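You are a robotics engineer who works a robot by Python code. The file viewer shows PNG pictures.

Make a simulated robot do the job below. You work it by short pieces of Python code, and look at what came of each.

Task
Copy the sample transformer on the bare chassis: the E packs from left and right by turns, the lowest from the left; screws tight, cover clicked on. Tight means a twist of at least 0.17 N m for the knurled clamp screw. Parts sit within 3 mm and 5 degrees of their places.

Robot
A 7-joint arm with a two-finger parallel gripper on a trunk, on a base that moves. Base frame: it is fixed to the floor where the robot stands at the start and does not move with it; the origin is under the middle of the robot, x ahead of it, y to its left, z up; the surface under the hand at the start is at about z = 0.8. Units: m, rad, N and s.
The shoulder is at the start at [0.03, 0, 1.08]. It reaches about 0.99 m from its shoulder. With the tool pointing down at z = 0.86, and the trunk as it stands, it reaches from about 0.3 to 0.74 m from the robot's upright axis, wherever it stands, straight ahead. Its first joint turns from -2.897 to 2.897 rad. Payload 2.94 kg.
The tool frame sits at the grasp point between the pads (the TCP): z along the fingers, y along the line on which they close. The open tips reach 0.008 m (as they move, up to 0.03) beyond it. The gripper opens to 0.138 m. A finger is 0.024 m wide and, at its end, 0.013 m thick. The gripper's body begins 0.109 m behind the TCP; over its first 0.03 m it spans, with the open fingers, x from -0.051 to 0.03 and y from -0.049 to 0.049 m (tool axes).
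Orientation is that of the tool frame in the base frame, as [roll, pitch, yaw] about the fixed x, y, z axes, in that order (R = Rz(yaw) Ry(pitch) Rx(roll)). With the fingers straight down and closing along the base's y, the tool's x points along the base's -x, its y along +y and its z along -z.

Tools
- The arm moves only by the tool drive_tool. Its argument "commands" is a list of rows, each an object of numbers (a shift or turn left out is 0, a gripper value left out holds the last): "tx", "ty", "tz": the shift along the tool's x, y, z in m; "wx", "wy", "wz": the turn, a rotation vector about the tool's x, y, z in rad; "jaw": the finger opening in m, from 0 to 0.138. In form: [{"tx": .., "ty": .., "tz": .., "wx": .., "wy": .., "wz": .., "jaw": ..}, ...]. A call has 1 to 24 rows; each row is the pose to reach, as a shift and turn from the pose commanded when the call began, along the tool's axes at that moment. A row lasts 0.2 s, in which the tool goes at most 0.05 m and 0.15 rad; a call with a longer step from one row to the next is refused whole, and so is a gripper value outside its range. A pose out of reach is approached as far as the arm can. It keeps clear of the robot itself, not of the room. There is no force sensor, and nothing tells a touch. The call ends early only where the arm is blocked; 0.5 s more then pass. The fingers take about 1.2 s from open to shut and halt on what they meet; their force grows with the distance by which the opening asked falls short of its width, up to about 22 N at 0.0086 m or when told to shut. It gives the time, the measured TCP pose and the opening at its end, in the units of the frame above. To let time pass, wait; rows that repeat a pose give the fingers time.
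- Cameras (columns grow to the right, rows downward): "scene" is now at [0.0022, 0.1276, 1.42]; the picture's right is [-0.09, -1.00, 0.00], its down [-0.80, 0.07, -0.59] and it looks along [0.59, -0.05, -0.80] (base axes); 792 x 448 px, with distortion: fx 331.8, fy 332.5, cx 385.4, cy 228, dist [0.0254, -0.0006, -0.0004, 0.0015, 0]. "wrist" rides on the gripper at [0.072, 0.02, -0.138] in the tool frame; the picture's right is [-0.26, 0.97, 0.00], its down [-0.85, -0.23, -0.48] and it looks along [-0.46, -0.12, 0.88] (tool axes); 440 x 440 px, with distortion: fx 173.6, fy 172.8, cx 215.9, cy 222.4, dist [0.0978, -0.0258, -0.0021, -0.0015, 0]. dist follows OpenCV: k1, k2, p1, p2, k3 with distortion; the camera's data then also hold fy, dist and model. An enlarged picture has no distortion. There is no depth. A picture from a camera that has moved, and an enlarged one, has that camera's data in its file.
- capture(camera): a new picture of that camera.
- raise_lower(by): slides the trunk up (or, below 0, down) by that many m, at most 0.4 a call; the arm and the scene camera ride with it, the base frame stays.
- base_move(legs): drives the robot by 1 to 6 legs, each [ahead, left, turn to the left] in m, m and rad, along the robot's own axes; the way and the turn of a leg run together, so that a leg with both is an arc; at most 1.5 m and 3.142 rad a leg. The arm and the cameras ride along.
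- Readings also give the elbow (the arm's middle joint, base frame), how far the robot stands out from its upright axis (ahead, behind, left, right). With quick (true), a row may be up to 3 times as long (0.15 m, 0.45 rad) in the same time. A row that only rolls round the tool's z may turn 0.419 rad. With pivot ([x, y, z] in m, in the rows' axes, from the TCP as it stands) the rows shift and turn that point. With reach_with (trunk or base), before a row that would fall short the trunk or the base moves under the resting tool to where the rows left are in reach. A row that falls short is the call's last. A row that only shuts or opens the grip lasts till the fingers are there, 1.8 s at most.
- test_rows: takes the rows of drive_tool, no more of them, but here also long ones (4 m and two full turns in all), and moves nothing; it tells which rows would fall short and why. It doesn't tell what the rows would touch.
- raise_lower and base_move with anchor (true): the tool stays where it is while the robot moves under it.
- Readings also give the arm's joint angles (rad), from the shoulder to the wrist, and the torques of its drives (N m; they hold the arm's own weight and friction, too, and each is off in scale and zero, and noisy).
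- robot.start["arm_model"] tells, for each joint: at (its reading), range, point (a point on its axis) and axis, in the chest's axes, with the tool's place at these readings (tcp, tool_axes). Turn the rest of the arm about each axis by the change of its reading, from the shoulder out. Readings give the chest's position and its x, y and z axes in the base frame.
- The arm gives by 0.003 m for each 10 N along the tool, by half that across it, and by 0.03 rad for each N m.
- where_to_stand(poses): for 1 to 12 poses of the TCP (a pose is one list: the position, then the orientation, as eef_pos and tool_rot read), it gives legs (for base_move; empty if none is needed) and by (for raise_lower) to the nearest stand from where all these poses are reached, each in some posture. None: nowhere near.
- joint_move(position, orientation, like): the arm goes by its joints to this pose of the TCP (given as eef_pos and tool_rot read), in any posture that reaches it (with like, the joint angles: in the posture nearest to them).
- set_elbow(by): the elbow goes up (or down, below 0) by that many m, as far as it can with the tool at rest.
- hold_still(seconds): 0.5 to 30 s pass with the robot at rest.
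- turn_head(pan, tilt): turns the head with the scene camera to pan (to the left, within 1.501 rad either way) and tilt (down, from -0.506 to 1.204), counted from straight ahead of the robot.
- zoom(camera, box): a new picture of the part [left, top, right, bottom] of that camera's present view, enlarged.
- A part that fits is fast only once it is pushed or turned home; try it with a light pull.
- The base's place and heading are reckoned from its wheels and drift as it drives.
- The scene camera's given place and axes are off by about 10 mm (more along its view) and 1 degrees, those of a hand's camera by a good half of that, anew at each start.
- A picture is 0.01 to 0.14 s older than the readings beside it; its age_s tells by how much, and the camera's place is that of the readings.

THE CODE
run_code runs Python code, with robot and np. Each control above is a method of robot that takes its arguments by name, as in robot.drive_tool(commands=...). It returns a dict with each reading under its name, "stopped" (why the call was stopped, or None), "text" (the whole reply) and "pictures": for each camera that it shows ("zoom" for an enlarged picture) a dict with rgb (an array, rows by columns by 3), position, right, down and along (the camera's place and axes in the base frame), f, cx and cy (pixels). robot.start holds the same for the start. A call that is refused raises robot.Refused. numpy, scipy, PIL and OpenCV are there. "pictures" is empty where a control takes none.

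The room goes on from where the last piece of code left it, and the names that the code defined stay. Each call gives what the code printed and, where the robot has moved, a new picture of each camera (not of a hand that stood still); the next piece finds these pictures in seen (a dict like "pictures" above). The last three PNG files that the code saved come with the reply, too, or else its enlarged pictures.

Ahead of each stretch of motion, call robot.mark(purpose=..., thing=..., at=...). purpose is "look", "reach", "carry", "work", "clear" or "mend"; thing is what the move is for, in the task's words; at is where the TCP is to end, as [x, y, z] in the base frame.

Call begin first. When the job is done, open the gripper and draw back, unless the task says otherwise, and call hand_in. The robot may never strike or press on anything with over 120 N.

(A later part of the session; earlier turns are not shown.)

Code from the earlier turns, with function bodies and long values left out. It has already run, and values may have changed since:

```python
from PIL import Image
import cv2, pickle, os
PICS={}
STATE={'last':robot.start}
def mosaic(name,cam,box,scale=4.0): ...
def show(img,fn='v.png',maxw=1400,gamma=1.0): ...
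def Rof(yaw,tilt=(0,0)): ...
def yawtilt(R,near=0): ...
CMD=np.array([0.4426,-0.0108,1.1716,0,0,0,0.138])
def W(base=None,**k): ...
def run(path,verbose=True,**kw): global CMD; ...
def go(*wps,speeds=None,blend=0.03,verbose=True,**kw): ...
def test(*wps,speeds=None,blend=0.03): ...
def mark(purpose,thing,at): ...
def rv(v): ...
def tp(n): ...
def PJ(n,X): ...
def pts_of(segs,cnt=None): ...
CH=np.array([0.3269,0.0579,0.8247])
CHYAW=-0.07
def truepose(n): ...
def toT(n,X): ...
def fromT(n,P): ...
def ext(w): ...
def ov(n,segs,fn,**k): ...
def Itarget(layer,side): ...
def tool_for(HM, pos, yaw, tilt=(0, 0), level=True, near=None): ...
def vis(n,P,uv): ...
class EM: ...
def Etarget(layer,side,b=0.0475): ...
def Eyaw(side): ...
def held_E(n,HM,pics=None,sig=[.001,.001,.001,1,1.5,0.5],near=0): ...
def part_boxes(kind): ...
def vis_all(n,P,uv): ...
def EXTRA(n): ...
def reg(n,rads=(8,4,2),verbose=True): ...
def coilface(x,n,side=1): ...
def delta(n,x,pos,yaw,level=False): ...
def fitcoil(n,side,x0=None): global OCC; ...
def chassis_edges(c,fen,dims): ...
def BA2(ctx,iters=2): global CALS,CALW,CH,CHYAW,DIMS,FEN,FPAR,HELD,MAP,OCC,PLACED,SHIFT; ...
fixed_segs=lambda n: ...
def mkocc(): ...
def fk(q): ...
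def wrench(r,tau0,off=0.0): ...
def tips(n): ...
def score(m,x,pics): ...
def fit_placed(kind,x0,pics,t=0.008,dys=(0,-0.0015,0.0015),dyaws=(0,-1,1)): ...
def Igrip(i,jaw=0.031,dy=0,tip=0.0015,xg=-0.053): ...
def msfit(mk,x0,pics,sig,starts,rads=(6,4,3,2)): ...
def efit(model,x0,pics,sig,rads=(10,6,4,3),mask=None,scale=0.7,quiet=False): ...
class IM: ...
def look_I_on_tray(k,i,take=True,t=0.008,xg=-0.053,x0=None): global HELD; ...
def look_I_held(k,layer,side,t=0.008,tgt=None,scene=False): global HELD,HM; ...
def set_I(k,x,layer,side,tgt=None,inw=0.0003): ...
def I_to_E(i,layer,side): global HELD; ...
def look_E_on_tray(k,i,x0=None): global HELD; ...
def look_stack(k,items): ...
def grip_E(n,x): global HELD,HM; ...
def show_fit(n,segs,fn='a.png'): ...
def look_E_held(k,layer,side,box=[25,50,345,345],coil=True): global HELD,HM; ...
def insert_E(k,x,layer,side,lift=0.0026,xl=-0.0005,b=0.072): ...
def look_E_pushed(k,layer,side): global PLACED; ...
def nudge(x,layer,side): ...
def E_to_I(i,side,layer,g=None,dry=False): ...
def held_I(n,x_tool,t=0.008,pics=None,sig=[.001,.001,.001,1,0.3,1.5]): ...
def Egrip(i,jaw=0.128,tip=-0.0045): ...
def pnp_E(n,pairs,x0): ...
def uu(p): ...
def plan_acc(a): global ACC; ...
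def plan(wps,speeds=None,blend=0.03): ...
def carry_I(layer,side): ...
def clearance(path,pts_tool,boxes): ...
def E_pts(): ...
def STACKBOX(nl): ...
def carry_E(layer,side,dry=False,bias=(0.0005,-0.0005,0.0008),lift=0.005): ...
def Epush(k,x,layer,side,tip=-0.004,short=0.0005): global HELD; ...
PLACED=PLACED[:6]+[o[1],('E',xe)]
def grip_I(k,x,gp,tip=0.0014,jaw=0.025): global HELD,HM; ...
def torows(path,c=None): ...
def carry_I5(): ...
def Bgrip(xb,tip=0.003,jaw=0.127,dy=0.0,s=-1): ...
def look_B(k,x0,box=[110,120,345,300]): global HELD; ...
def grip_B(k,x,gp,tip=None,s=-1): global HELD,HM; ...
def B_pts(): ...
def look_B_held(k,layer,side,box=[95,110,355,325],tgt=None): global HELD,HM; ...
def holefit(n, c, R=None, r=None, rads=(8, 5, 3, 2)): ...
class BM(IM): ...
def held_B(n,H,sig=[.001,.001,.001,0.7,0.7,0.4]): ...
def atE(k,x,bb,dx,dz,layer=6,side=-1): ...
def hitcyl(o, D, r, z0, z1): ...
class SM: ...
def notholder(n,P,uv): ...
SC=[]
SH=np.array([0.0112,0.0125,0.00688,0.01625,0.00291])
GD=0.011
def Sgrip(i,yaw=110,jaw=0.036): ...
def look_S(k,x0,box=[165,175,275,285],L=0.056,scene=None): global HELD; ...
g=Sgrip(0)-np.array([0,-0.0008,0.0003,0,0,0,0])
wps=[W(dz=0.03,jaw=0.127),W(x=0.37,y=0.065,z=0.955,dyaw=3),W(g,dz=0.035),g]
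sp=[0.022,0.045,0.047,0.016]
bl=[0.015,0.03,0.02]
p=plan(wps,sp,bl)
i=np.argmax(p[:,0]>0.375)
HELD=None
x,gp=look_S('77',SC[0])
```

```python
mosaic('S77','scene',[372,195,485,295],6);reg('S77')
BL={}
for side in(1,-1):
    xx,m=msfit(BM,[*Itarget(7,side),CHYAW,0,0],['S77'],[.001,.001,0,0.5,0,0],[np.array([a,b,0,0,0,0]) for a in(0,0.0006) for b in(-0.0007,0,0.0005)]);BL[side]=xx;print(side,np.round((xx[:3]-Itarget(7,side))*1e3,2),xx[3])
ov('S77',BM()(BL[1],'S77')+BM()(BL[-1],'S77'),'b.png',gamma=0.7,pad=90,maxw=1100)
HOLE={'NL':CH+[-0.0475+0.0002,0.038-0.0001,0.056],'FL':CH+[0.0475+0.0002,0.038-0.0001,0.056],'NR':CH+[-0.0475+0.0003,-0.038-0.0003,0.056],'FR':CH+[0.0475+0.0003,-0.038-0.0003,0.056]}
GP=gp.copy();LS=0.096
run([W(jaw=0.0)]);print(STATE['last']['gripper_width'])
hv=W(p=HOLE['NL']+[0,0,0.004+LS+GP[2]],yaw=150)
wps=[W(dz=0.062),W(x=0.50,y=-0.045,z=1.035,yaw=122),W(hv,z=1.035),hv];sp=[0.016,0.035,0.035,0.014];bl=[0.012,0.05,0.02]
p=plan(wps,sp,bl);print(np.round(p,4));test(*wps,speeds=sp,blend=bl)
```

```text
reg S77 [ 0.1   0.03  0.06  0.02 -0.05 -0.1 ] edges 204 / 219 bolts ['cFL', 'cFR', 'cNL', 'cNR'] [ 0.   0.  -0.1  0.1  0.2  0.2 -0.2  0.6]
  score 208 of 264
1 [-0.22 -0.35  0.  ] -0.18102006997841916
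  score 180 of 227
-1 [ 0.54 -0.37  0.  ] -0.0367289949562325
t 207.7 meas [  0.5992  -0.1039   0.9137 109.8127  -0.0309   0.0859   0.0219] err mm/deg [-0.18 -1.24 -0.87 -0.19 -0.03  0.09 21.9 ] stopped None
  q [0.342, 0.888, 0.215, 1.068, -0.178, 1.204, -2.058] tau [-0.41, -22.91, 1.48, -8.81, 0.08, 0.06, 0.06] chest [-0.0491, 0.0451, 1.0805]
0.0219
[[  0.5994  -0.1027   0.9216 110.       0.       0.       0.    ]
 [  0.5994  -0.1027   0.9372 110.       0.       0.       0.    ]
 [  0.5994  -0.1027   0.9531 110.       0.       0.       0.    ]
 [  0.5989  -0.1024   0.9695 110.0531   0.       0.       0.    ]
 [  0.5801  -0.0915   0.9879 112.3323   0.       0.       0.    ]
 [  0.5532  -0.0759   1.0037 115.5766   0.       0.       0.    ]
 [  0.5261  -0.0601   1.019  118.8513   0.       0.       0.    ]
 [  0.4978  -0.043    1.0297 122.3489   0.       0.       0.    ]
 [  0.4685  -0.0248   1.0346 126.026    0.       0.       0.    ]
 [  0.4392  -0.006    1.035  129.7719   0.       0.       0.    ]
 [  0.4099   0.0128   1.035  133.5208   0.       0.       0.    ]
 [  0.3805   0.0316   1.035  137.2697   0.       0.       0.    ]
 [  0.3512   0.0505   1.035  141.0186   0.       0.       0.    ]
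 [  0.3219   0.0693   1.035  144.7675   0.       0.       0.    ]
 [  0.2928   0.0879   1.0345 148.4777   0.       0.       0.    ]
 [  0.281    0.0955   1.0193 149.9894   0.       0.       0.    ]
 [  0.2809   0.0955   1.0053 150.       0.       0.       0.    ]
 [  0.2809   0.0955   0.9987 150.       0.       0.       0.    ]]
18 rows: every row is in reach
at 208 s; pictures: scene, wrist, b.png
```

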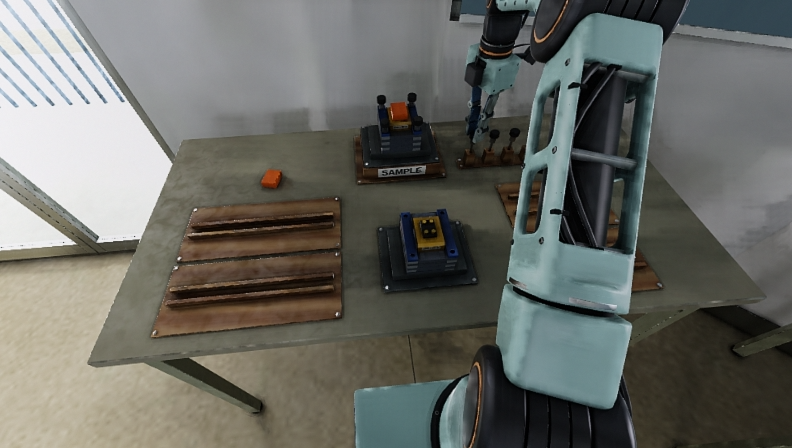

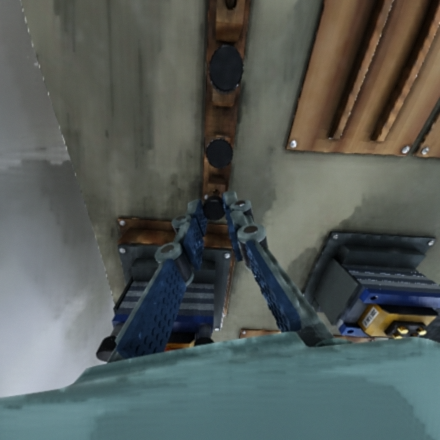

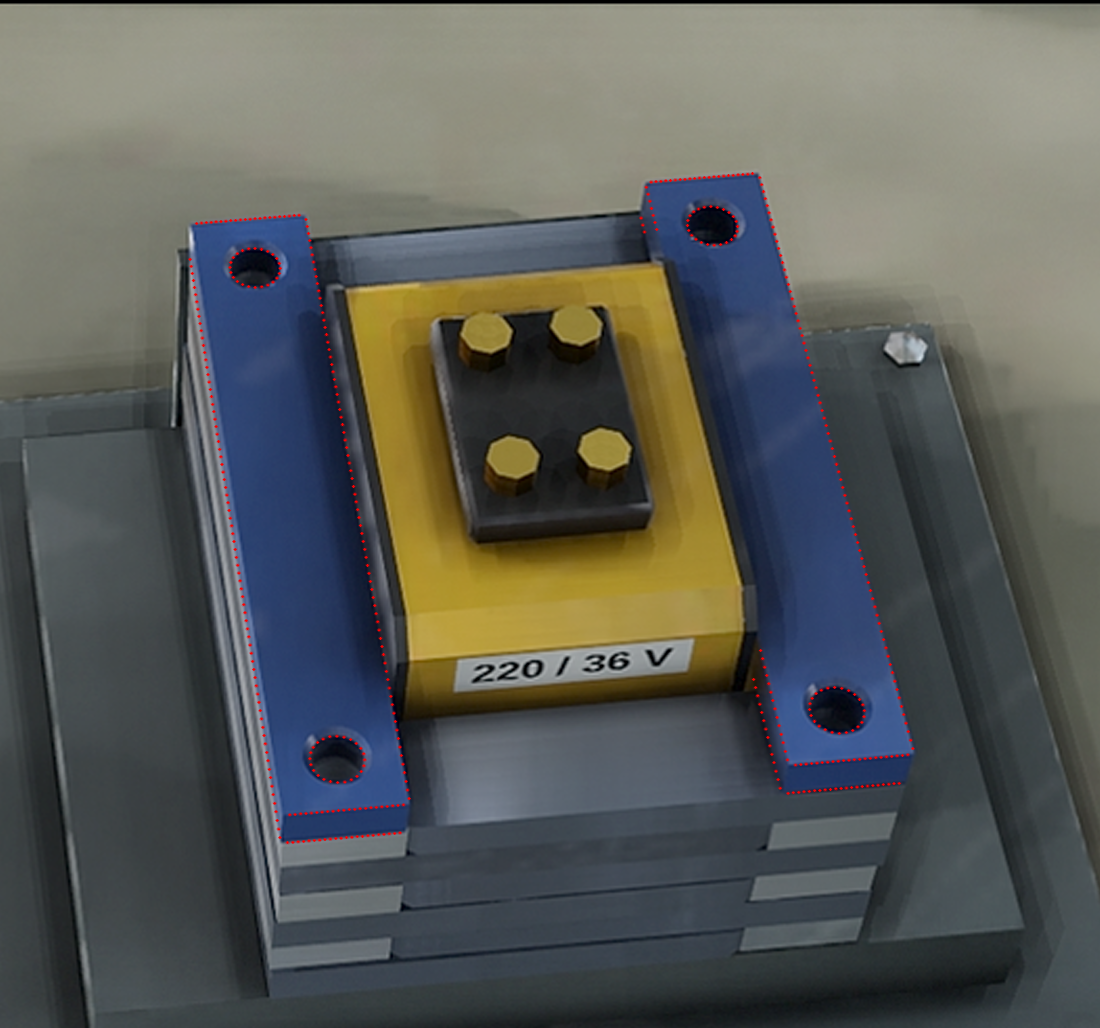

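```python
PLACED[-1]=('I',BL[1]);PLACED[-2]=('I',BL[-1])
mark('carry','clamp screw 1',W(hv,dz=-0.06));run(p)
if STATE['last']['gripper_width']<0.018: raise RuntimeError('lost')
mosaic('W78','wrist',[120,40,330,290],6);reg('W78');print(' true-cmd',np.round((truepose('W78')-CMD)*[1e3,1e3,1e3,1,1,1,1e3],2))
mosaic('S78','scene',[365,195,485,300],6);reg('S78')
show('W78','a.png',gamma=0.7);show(cv2.resize(PICS['S78']['rgb'],None,fx=1.6,fy=1.6,interpolation=cv2.INTER_CUBIC),'b.png',gamma=0.7)
```

```text
t 212.7 meas [  0.2808   0.0946   0.9978 149.92    -0.0137   0.2728   0.0219] err mm/deg [-0.12 -0.94 -0.91 -0.08 -0.01  0.27 21.9 ] stopped None
  q [-0.661, -0.113, -0.466, 2.276, -0.059, 0.97, -2.386] tau [-0.18, -6.34, 0.49, -8.06, -0.04, 0.0, 0.1] chest [-0.0491, 0.0452, 1.0803]
 reg W78 [-0.18 -0.54 -0.19 -0.5   0.48 -0.49] edges 174 / 178 bolts ['cFL', 'cNL', 'cNR', 'eFR2', 'eNR'] [ 0.4  0.7  4.   3.4 -0.3  0.5  0.7 -0.5  0.2 -0.2]
 true-cmd [ 0.49 -0.63 -0.1  -0.09  0.06  0.25 21.9 ]
 reg S78 [ 0.05  0.05  0.2   0.05 -0.04 -0.15] edges 180 / 195 bolts ['cFL', 'cFR', 'cNL', 'cNR'] [-0.3  0.  -0.   0.6  0.   0.3 -0.3  0.5]
at 213 s; pictures: scene, wrist, a.png, b.png
```

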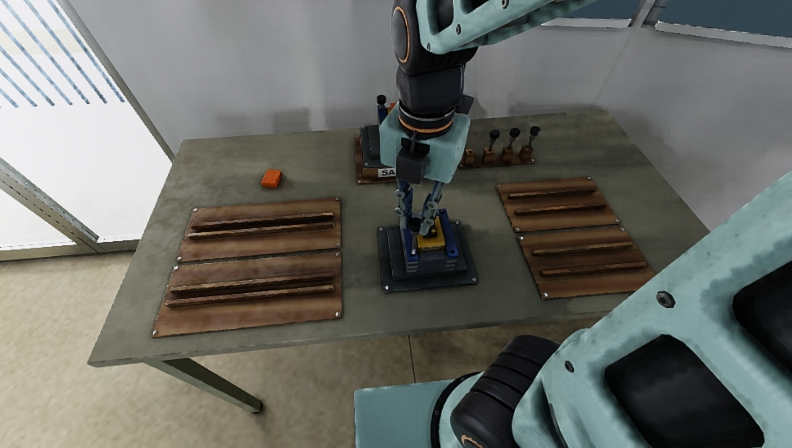

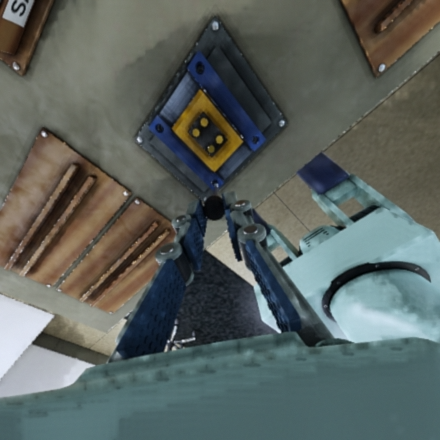

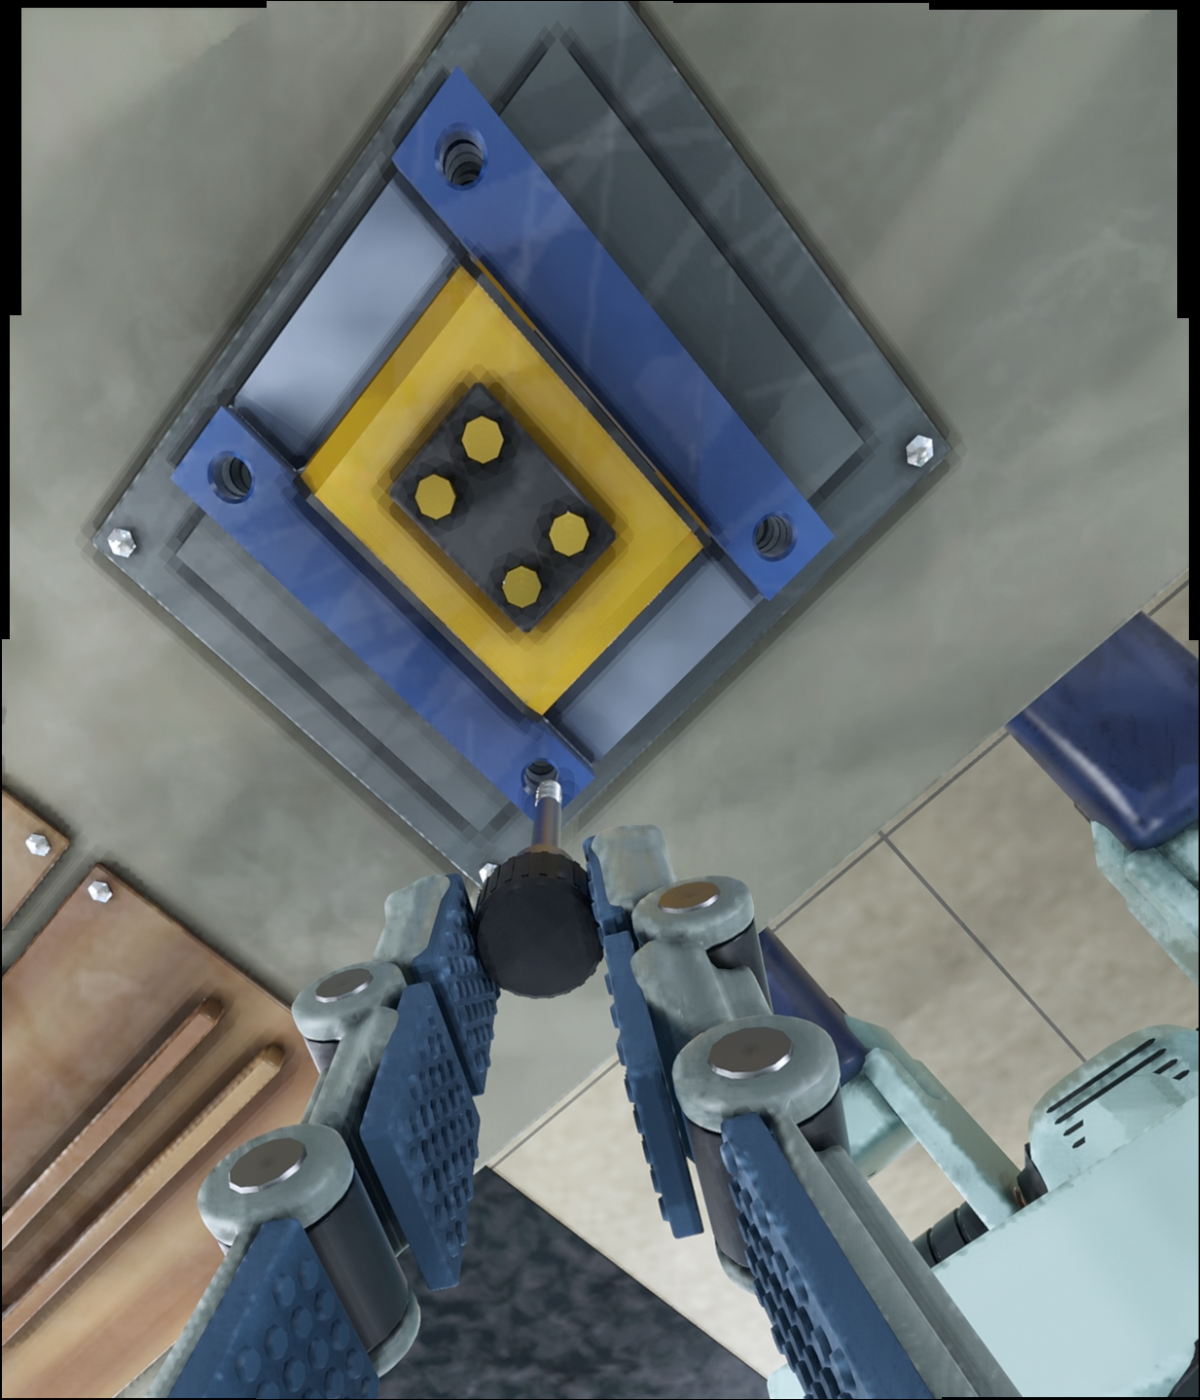

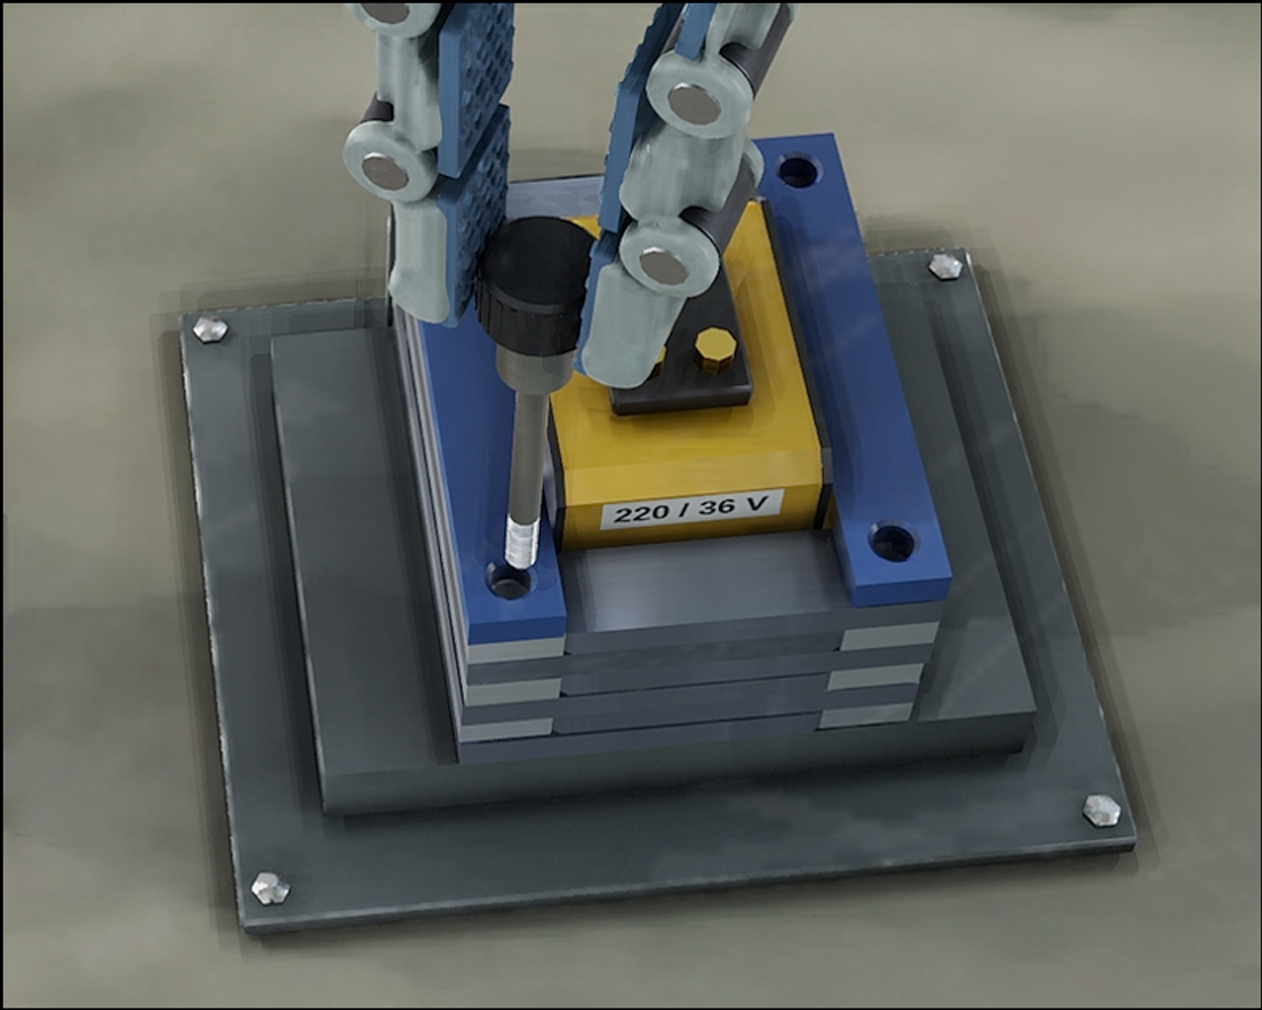

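```python
def crop(n,X,r=60,mag=5,gamma=0.7,segs=None,pts=None):
    u,v=PJ(n,np.array(X))[0];img=(255*(PICS[n]['rgb']/255.)**gamma).astype(np.uint8);l,t=u-r,v-r
    c=cv2.warpAffine(img,np.array([[mag,0,-l*mag],[0,mag,-t*mag]],float),(int(2*r*mag),int(2*r*mag)),flags=cv2.INTER_CUBIC)
    if segs is not None:
        P,_,_=pts_of(segs)
        for q in (PJ(n,P)-[l,t])*mag: cv2.circle(c,(int(q[0]*8),int(q[1]*8)),9,(255,0,0),-1,cv2.LINE_AA,3)
    if pts is not None:
        for q in (PJ(n,np.array(pts))-[l,t])*mag: cv2.circle(c,(int(q[0]*8),int(q[1]*8)),9,(0,255,0),-1,cv2.LINE_AA,3)
    return c
def ring(c,r,k=28): return [np.array(c)+[r*np.cos(a),r*np.sin(a),0] for a in np.linspace(0,2*np.pi,k,endpoint=False)]
def saxis(x): return rv([np.radians(x[3]),np.radians(x[4]),0])[:,2]
def held_S(k,hole,L,sigL=0.0,scene=True,gp=None,r=110):
    n='W'+k;pics=[n]+(['S'+k] if scene else []);T,R=tp(n);gp=GP if gp is None else gp;y,tl=yawtilt(R,0)
    x0=np.array([*fromT(n,gp),*tl,*SH,L])
    st=[np.r_[0,0,0,a,b,np.zeros(6)] for a in(-1,0,1) for b in(-1,0,1)]
    x,m=msfit(lambda:SM(tip=True),x0,pics,[.0007,.0007,.0007,1,1,0,0,0,0,0,sigL],st,rads=(6,4,3,2))
    tip=x[:3]-saxis(x)*x[10];h=HOLE[hole]
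    print(' head off',np.round((x[:3]-h)*1e3,2),'tip off',np.round((tip-h)*1e3,2),'tilt',np.round(x[3:5],2),'L',round(x[10]*1e3,2))
    print(' head in tool',np.round(toT(n,x[:3])*1e3,2),'tip in tool',np.round(toT(n,tip)*1e3,2))
    mid=(x[:3]+tip)/2
    ims=[crop(q,mid-[0,0,0.008],r=r*(1.2 if q[0]=='S' else 1),mag=4/(1.2 if q[0]=='S' else 1),segs=m(x,q),pts=ring(h,0.0051)) for q in pics];hh=min(i.shape[0] for i in ims)
    Image.fromarray(np.hstack([i[:hh] for i in ims])).save('a.png');return x,tip
x,tip=held_S('78','NL',0.091,sigL=0.003)
```

```text
score 131 of 200
 head off [ 0.8  -0.64 99.42] tip off [-2.08 -1.16 10.73] tilt [-0.33  1.86] L 88.74
 head in tool [ 0.36 -0.16 18.15] tip in tool [ -1.49   1.62 106.85]
at 213 s; pictures: a.png
```

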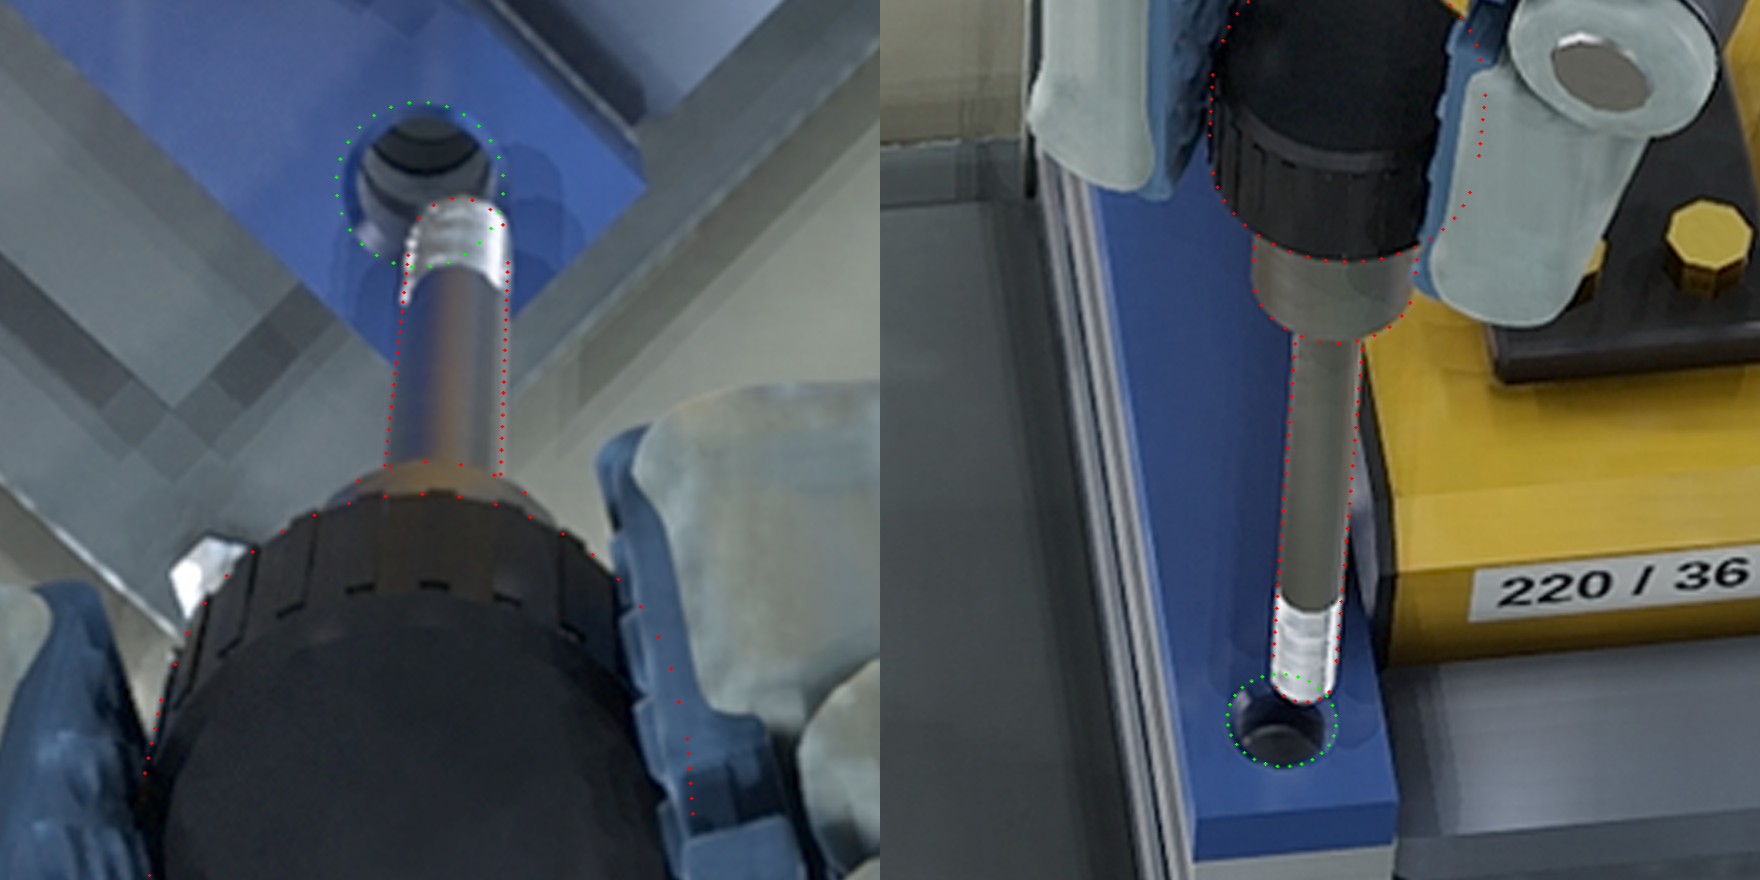

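```python
LS=0.0887
def plumb(k,x,tippos):
    n='W'+k;T,R=tp(n);a=saxis(x);tipT=R.T@(x[:3]-a*x[10]-T)
    w=np.cross(a,[0,0,1.]);R2=rv(w)@R;y,t=yawtilt(R2,CMD[3]);d=np.array([*(np.array(tippos)-R2@tipT),y,*t,0])-truepose(n);d[6]=0;d[3]=0
    return CMD+d
def look_S_held(k,hole,scene=True,wb=[120,40,330,290],sigL=0,gp=None):
    mosaic('W'+k,'wrist',wb,6);reg('W'+k);print(' true-cmd',np.round((truepose('W'+k)-CMD)*[1e3,1e3,1e3,1,1,1,1e3],2))
    if scene: mosaic('S'+k,'scene',[365,175,485,300],6);reg('S'+k)
    return held_S(k,hole,LS,sigL=sigL,scene=scene,gp=gp)
t2=plumb('78',x,HOLE['NL']+[0,0,0.003]);print(t2-CMD)
GP=toT('W78',x[:3])
go(t2,speeds=0.004)
x,tip=look_S_held('79','NL')
```

```text
[-0.0014  0.0005 -0.0077  0.      0.3348 -1.8593  0.    ]
t 213.7 meas [  0.2802   0.0973   0.9906 149.8199   0.2996  -1.8313   0.0219] err mm/deg [ 0.67  1.23 -0.41 -0.18 -0.04  0.03 21.9 ] stopped None
  q [-0.663, -0.133, -0.456, 2.318, -0.075, 0.913, -2.361] tau [-0.72, -5.78, 0.56, -7.91, 0.03, -0.08, 0.02] chest [-0.0492, 0.0451, 1.0803]
 reg W79 [-0.27 -0.71  0.24 -0.6   0.4   0.7 ] edges 175 / 177 bolts ['cFL', 'cNR', 'eFR2', 'eNR'] [ 0.6  0.7 -0.5  0.2  0.8  0.   0.4  0.1]
 true-cmd [ 0.81  1.1   0.66 -0.15 -0.    0.06 21.9 ]
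 reg S79 [0.15 0.03 0.15 0.01 0.06 0.09] edges 177 / 195 bolts ['cFL', 'cFR', 'cNL', 'cNR'] [-0.3  0.6 -0.2  0.8 -0.1  0.2 -0.1  0.5]
  score 134 of 197
 head off [ 0.34  1.63 92.53] tip off [0.68 1.5  3.83] tilt [-0.09 -0.22] L 88.7
 head in tool [ 0.36 -0.08 18.12] tip in tool [ -1.43   1.71 106.79]
at 214 s; pictures: scene, wrist, a.png
```

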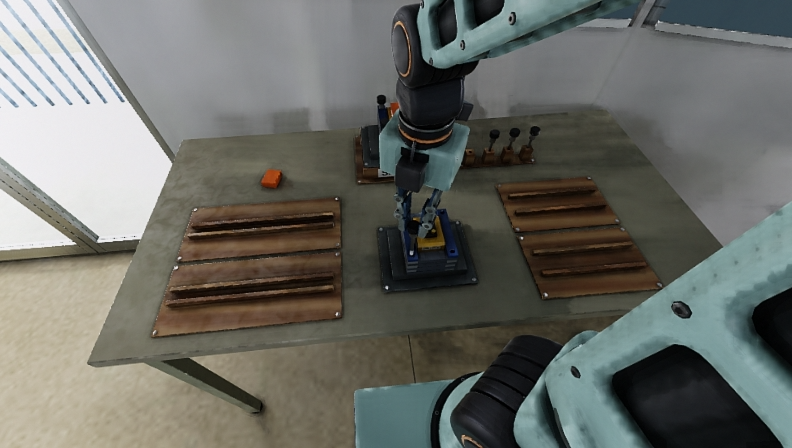

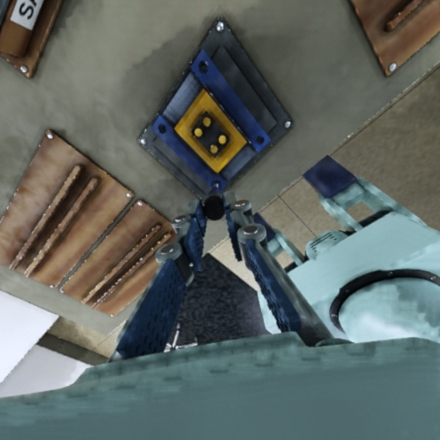

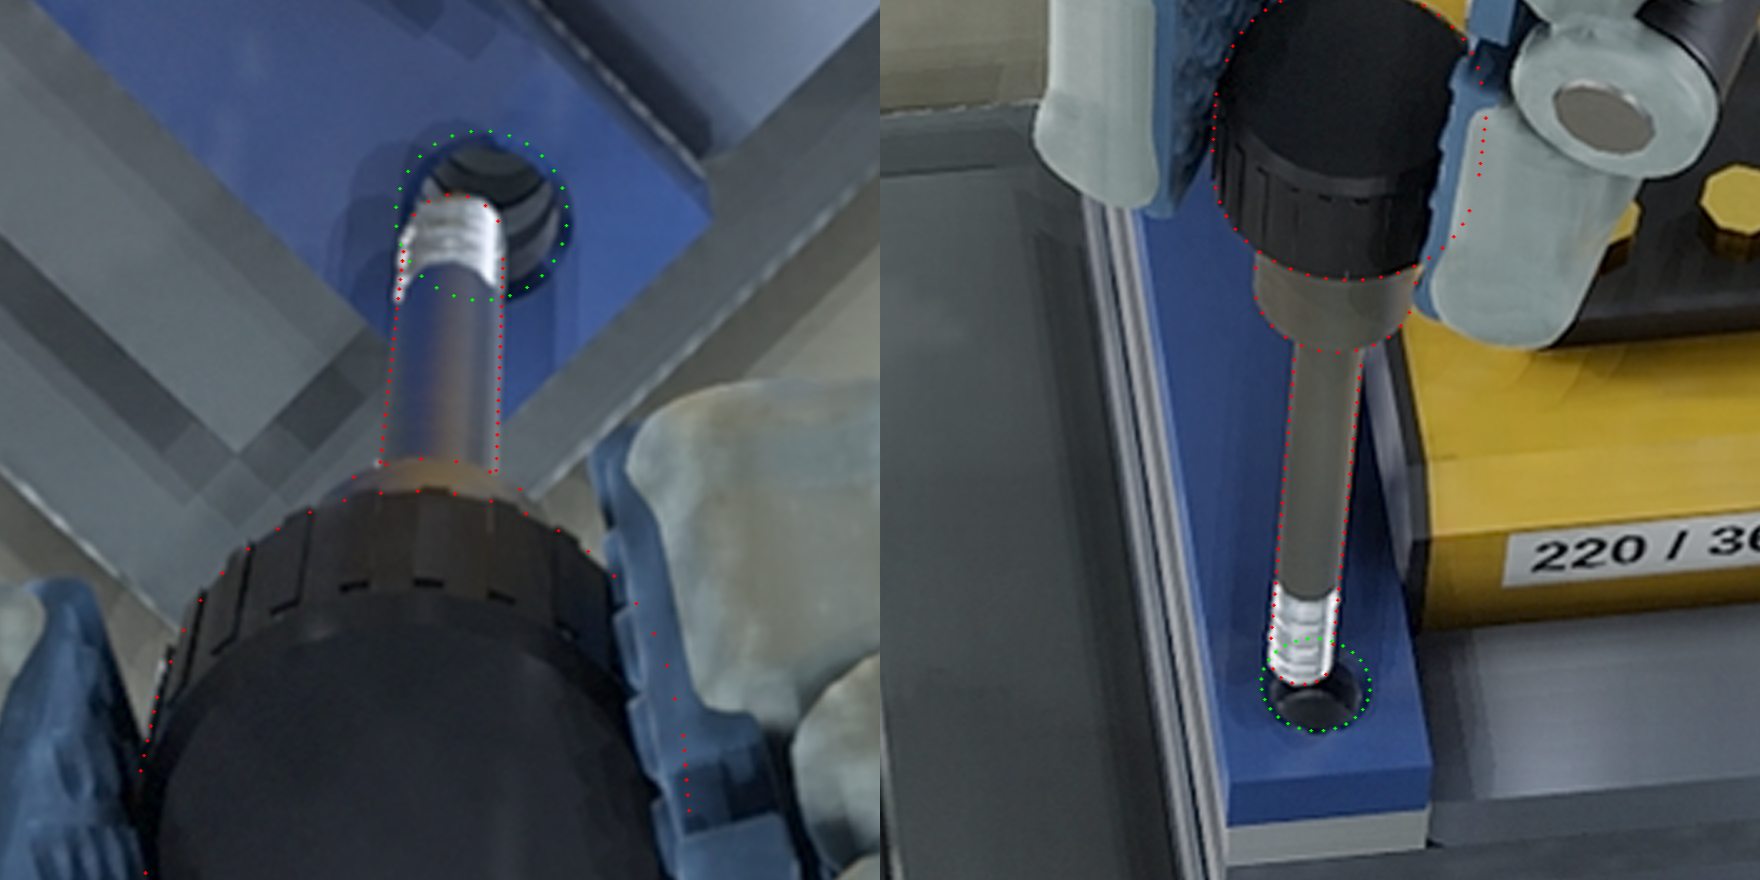

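```python
tau0=np.array(STATE['last']['joint torques'])
off=tip-HOLE['NL']
c0=W(dx=-off[0],dy=-off[1],dz=-off[2])
go(W(c0,dz=0.002),W(c0,dz=-0.002),W(c0,dz=-0.02),speeds=[0.002,0.004,0.008],blend=0.0005)
print('wrench',np.round(wrench(STATE['last'],tau0),2))
def held_S(k,hole,L,sigL=0.0,scene=True,gp=None,r=110,tl=None):
    n='W'+k;pics=[n]+(['S'+k] if scene else []);T,R=tp(n);gp=GP if gp is None else gp;h=HOLE[hole]
    top=fromT(n,gp);Lv=min(L,top[2]-h[2]);free=Lv>=L
    if tl is None: tl=yawtilt(R,0)[1] if free else [0,0]
    x0=np.array([*top,*tl,*SH,Lv])
    st=[np.r_[0,0,0,a,b,np.zeros(6)] for a in(-1,0,1) for b in(-1,0,1)]
    x,m=msfit(lambda:SM(tip=free),x0,pics,[.0007,.0007,.0007,1,1,0,0,0,0,0,sigL],st,rads=(6,4,3,2))
    mm=m;xv=x.copy()
    if not free: x[10]=L
    tip=x[:3]-saxis(x)*x[10];ent=x[:3]-saxis(x)*(x[2]-h[2])
    print(' head off',np.round((x[:3]-h)*1e3,2),'at mouth',np.round((ent-h)[:2]*1e3,2),'tip off',np.round((tip-h)*1e3,2),'tilt',np.round(x[3:5],2),'L',round(x[10]*1e3,2),'gap',round((x[2]-h[2]-SH[1]-SH[3])*1e3,2))
    print(' head in tool',np.round(toT(n,x[:3])*1e3,2),'tip in tool',np.round(toT(n,tip)*1e3,2))
    mid=(x[:3]+h)/2
    ims=[crop(q,mid,r=r*(1.2 if q[0]=='S' else 1),mag=3.5/(1.2 if q[0]=='S' else 1),segs=m(xv,q),pts=ring(h,0.0051)) for q in pics];hh=min(i.shape[0] for i in ims)
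    Image.fromarray(np.hstack([i[:hh] for i in ims])).save('a.png');return x,tip
x,tip=look_S_held('80','NL')
```

```text
t 215.0 meas [  0.2794   0.0946   0.9682 149.8199   0.2996  -1.8313   0.0219] err mm/deg [ 0.55  0.02  1.02 -0.18 -0.04  0.03 21.9 ] stopped None
  q [-0.656, -0.087, -0.469, 2.358, -0.054, 0.829, -2.395] tau [-0.33, -6.42, 0.38, -7.52, -0.04, -0.03, 0.09] chest [-0.049, 0.0452, 1.0803]
wrench [-2.98 -1.28  0.99  0.18 -0.79 -0.07]
 reg W80 [-0.62 -0.68 -0.78 -0.14  0.55  0.32] edges 178 / 178 bolts ['cFL', 'cNR', 'eNR'] [ 0.8  0.8 -0.5  0.3  0.5  0.2]
 true-cmd [ 0.83  0.03  0.27 -0.14 -0.01  0.11 21.9 ]
 reg S80 [ 0.09  0.02  0.19  0.07 -0.   -0.05] edges 171 / 187 bolts ['cFL', 'cFR', 'cNL', 'cNR'] [-0.2  0.3 -0.   1.  -0.   0.2 -0.1  0.7]
  score 92 of 128
 head off [-0.31 -0.91 68.35] at mouth [-0.01 -1.08] tip off [  0.07  -1.13 -20.35] tilt [-0.14 -0.25] L 88.7 gap 39.6
 head in tool [ 0.37 -0.12 18.08] tip in tool [ -1.27   1.67 106.75]
at 215 s; pictures: scene, wrist, a.png
```

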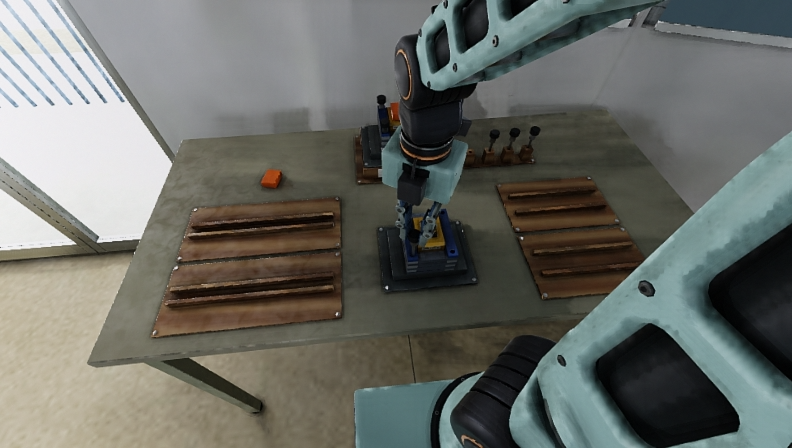

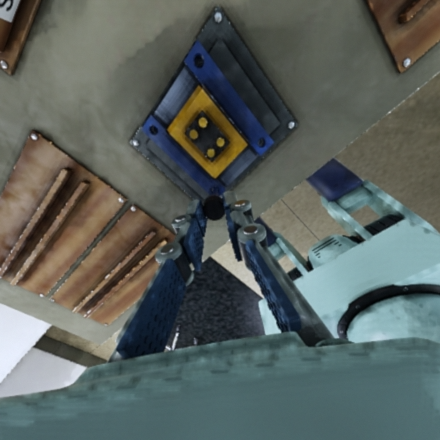

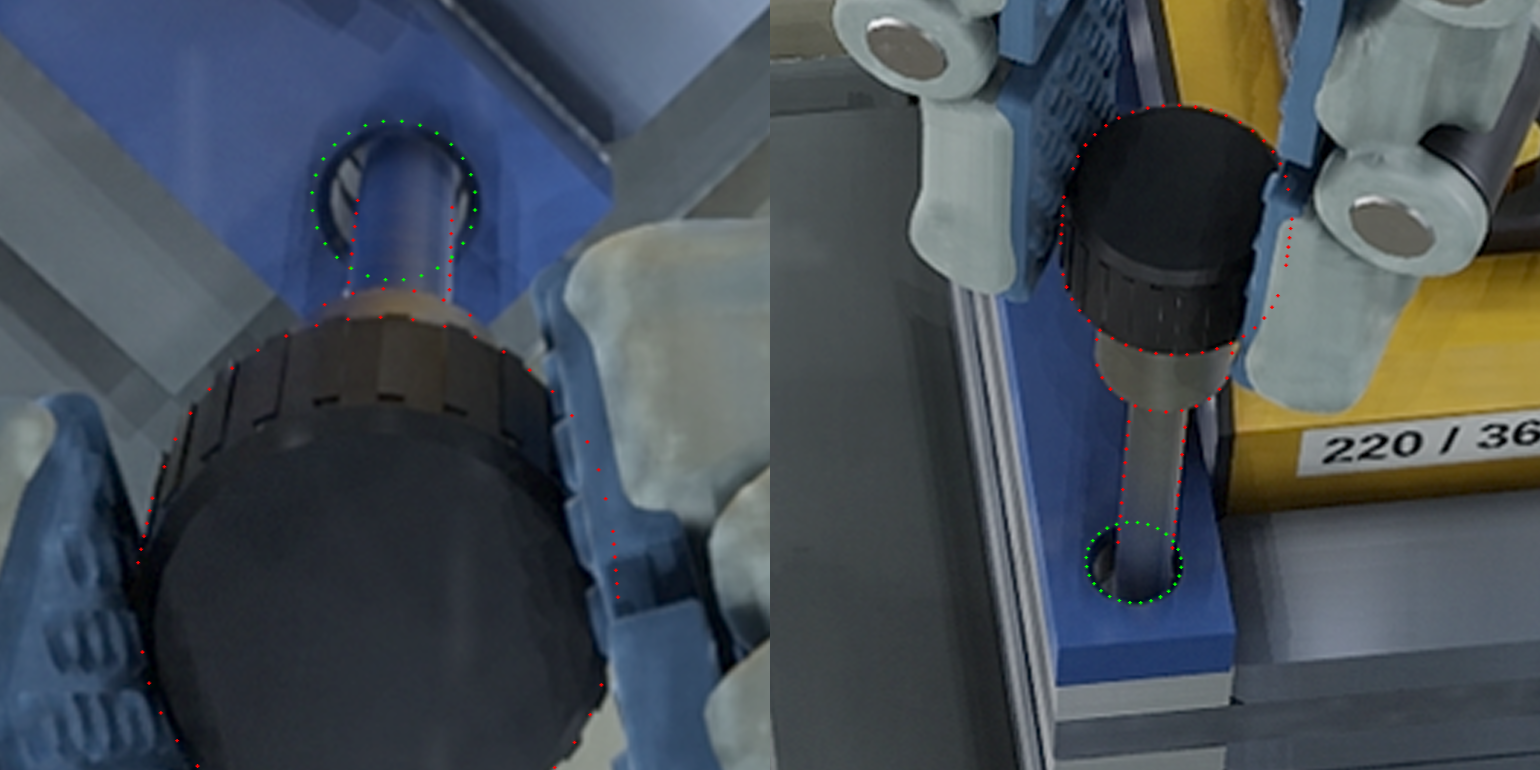

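```python
GP=toT('W80',x[:3]);off=tip-HOLE['NL'];tau0=np.array(STATE['last']['joint torques'])
go(W(dy=0.0009,dz=-0.008),W(dy=0.0009,dz=-0.0545-off[2]),speeds=[0.006,0.008],blend=0.001)
print('wrench',np.round(wrench(STATE['last'],tau0),2))
x,tip=look_S_held('81','NL',wb=[120,0,330,290])
```

```text
t 217.2 meas [  0.2789   0.095    0.9321 149.8199   0.2996  -1.8313   0.0219] err mm/deg [ 0.05 -0.48 -0.93 -0.18 -0.04  0.03 21.9 ] stopped None
  q [-0.887, -0.007, -0.716, 2.403, -0.007, 0.71, -2.44] tau [-0.31, -5.48, 0.08, -7.08, 0.05, -0.05, 0.03] chest [-0.0491, 0.0452, 1.0802]
wrench [ 2.7  -0.31 -4.09  0.3   0.71  0.07]
 reg W81 [ 0.37 -0.12  0.41 -0.04 -0.28  0.26] edges 160 / 164 bolts ['cNR'] [-0.1  0.1]
 true-cmd [ 1.05 -0.01  0.5  -0.2  -0.02  0.07 21.9 ]
 reg S81 [ 0.12 -0.01  0.22 -0.02 -0.04  0.08] edges 169 / 183 bolts ['cFL', 'cFR', 'cNL', 'cNR'] [-0.1  0.4 -0.2  0.9  0.   0.5  0.   0.6]
  score 66 of 90
 head off [-0.1   0.03 34.4 ] at mouth [ 0.21 -0.13] tip off [  0.69  -0.37 -54.29] tilt [-0.26 -0.51] L 88.7 gap 5.65
 head in tool [ 0.31 -0.18 18.11] tip in tool [ -0.96   1.59 106.78]
at 217 s; pictures: scene, wrist, a.png
```

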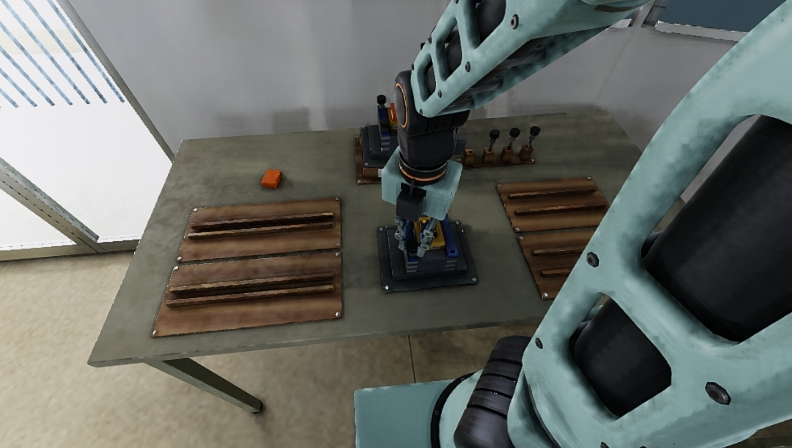

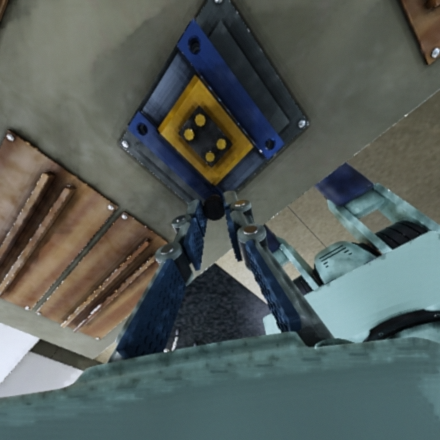

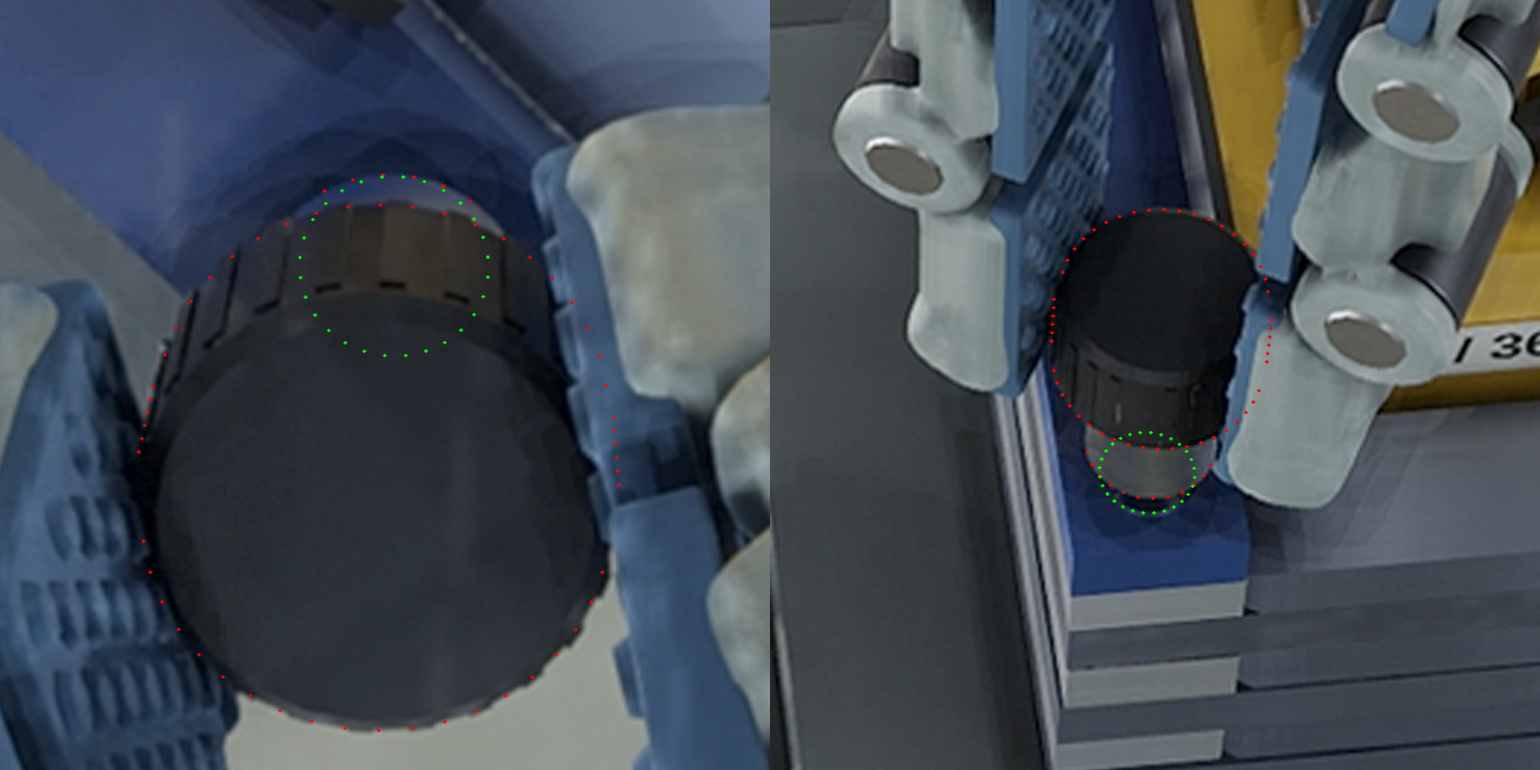

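```python
GP=toT('W81',x[:3]);tau0=np.array(STATE['last']['joint torques'])
def upright(k,hole,dz):
    n='W'+k;t=truepose(n);p=HOLE[hole]-Rof(t[3])@np.array([GP[0],GP[1],0])
    return W(dx=p[0]-t[0],dy=p[1]-t[1],dz=dz,dtx=-t[4],dty=-t[5])
u=upright('81','NL',-0.004);print(u,u-CMD)
mark('work','clamp screw 1',u)
go(W(dz=-0.0025),u,speeds=0.002,blend=0.0005)
print('wrench',np.round(wrench(STATE['last'],tau0),2))
x,tip=look_S_held('82','NL',wb=[120,0,330,290])
```

```text
[  0.2795   0.0955   0.929  150.       0.0203  -0.0666   0.    ] [ 0.0007  0.0001 -0.004   0.     -0.3145  1.7928  0.    ]
t 217.9 meas [  0.2798   0.0955   0.931  149.9205   0.1337  -0.4085   0.0219] err mm/deg [ 0.29 -0.05  1.97 -0.08  0.11 -0.34 21.9 ] stopped None
  q [-0.881, 0.024, -0.719, 2.384, 0.026, 0.733, -2.473] tau [-0.15, -4.56, -0.36, -5.79, 0.14, -0.08, 0.02] chest [-0.0492, 0.0453, 1.0803]
wrench [ 0.07 -1.08 -4.96  0.44  0.    0.01]
 reg W82 [-0.01 -0.22  0.14 -0.01 -0.2  -0.43] edges 164 / 166 bolts ['cNR'] [-0.1  0.2]
 true-cmd [ 0.96  0.32  2.74 -0.16  0.12 -0.36 21.9 ]
 reg S82 [ 0.08 -0.04  0.24 -0.06 -0.    0.03] edges 169 / 185 bolts ['cFL', 'cFR', 'cNL', 'cNR'] [-0.3  0.5 -0.2  1.   0.1  0.3 -0.1  0.6]
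  score 65 of 94
 head off [-0.15  0.36 32.43] at mouth [-0.02  0.2 ] tip off [  0.2   -0.08 -56.27] tilt [-0.28 -0.22] L 88.7 gap 3.68
 head in tool [ 0.15 -0.06 18.3 ] tip in tool [  0.21   0.66 107.  ]
at 218 s; pictures: scene, wrist, a.png
```

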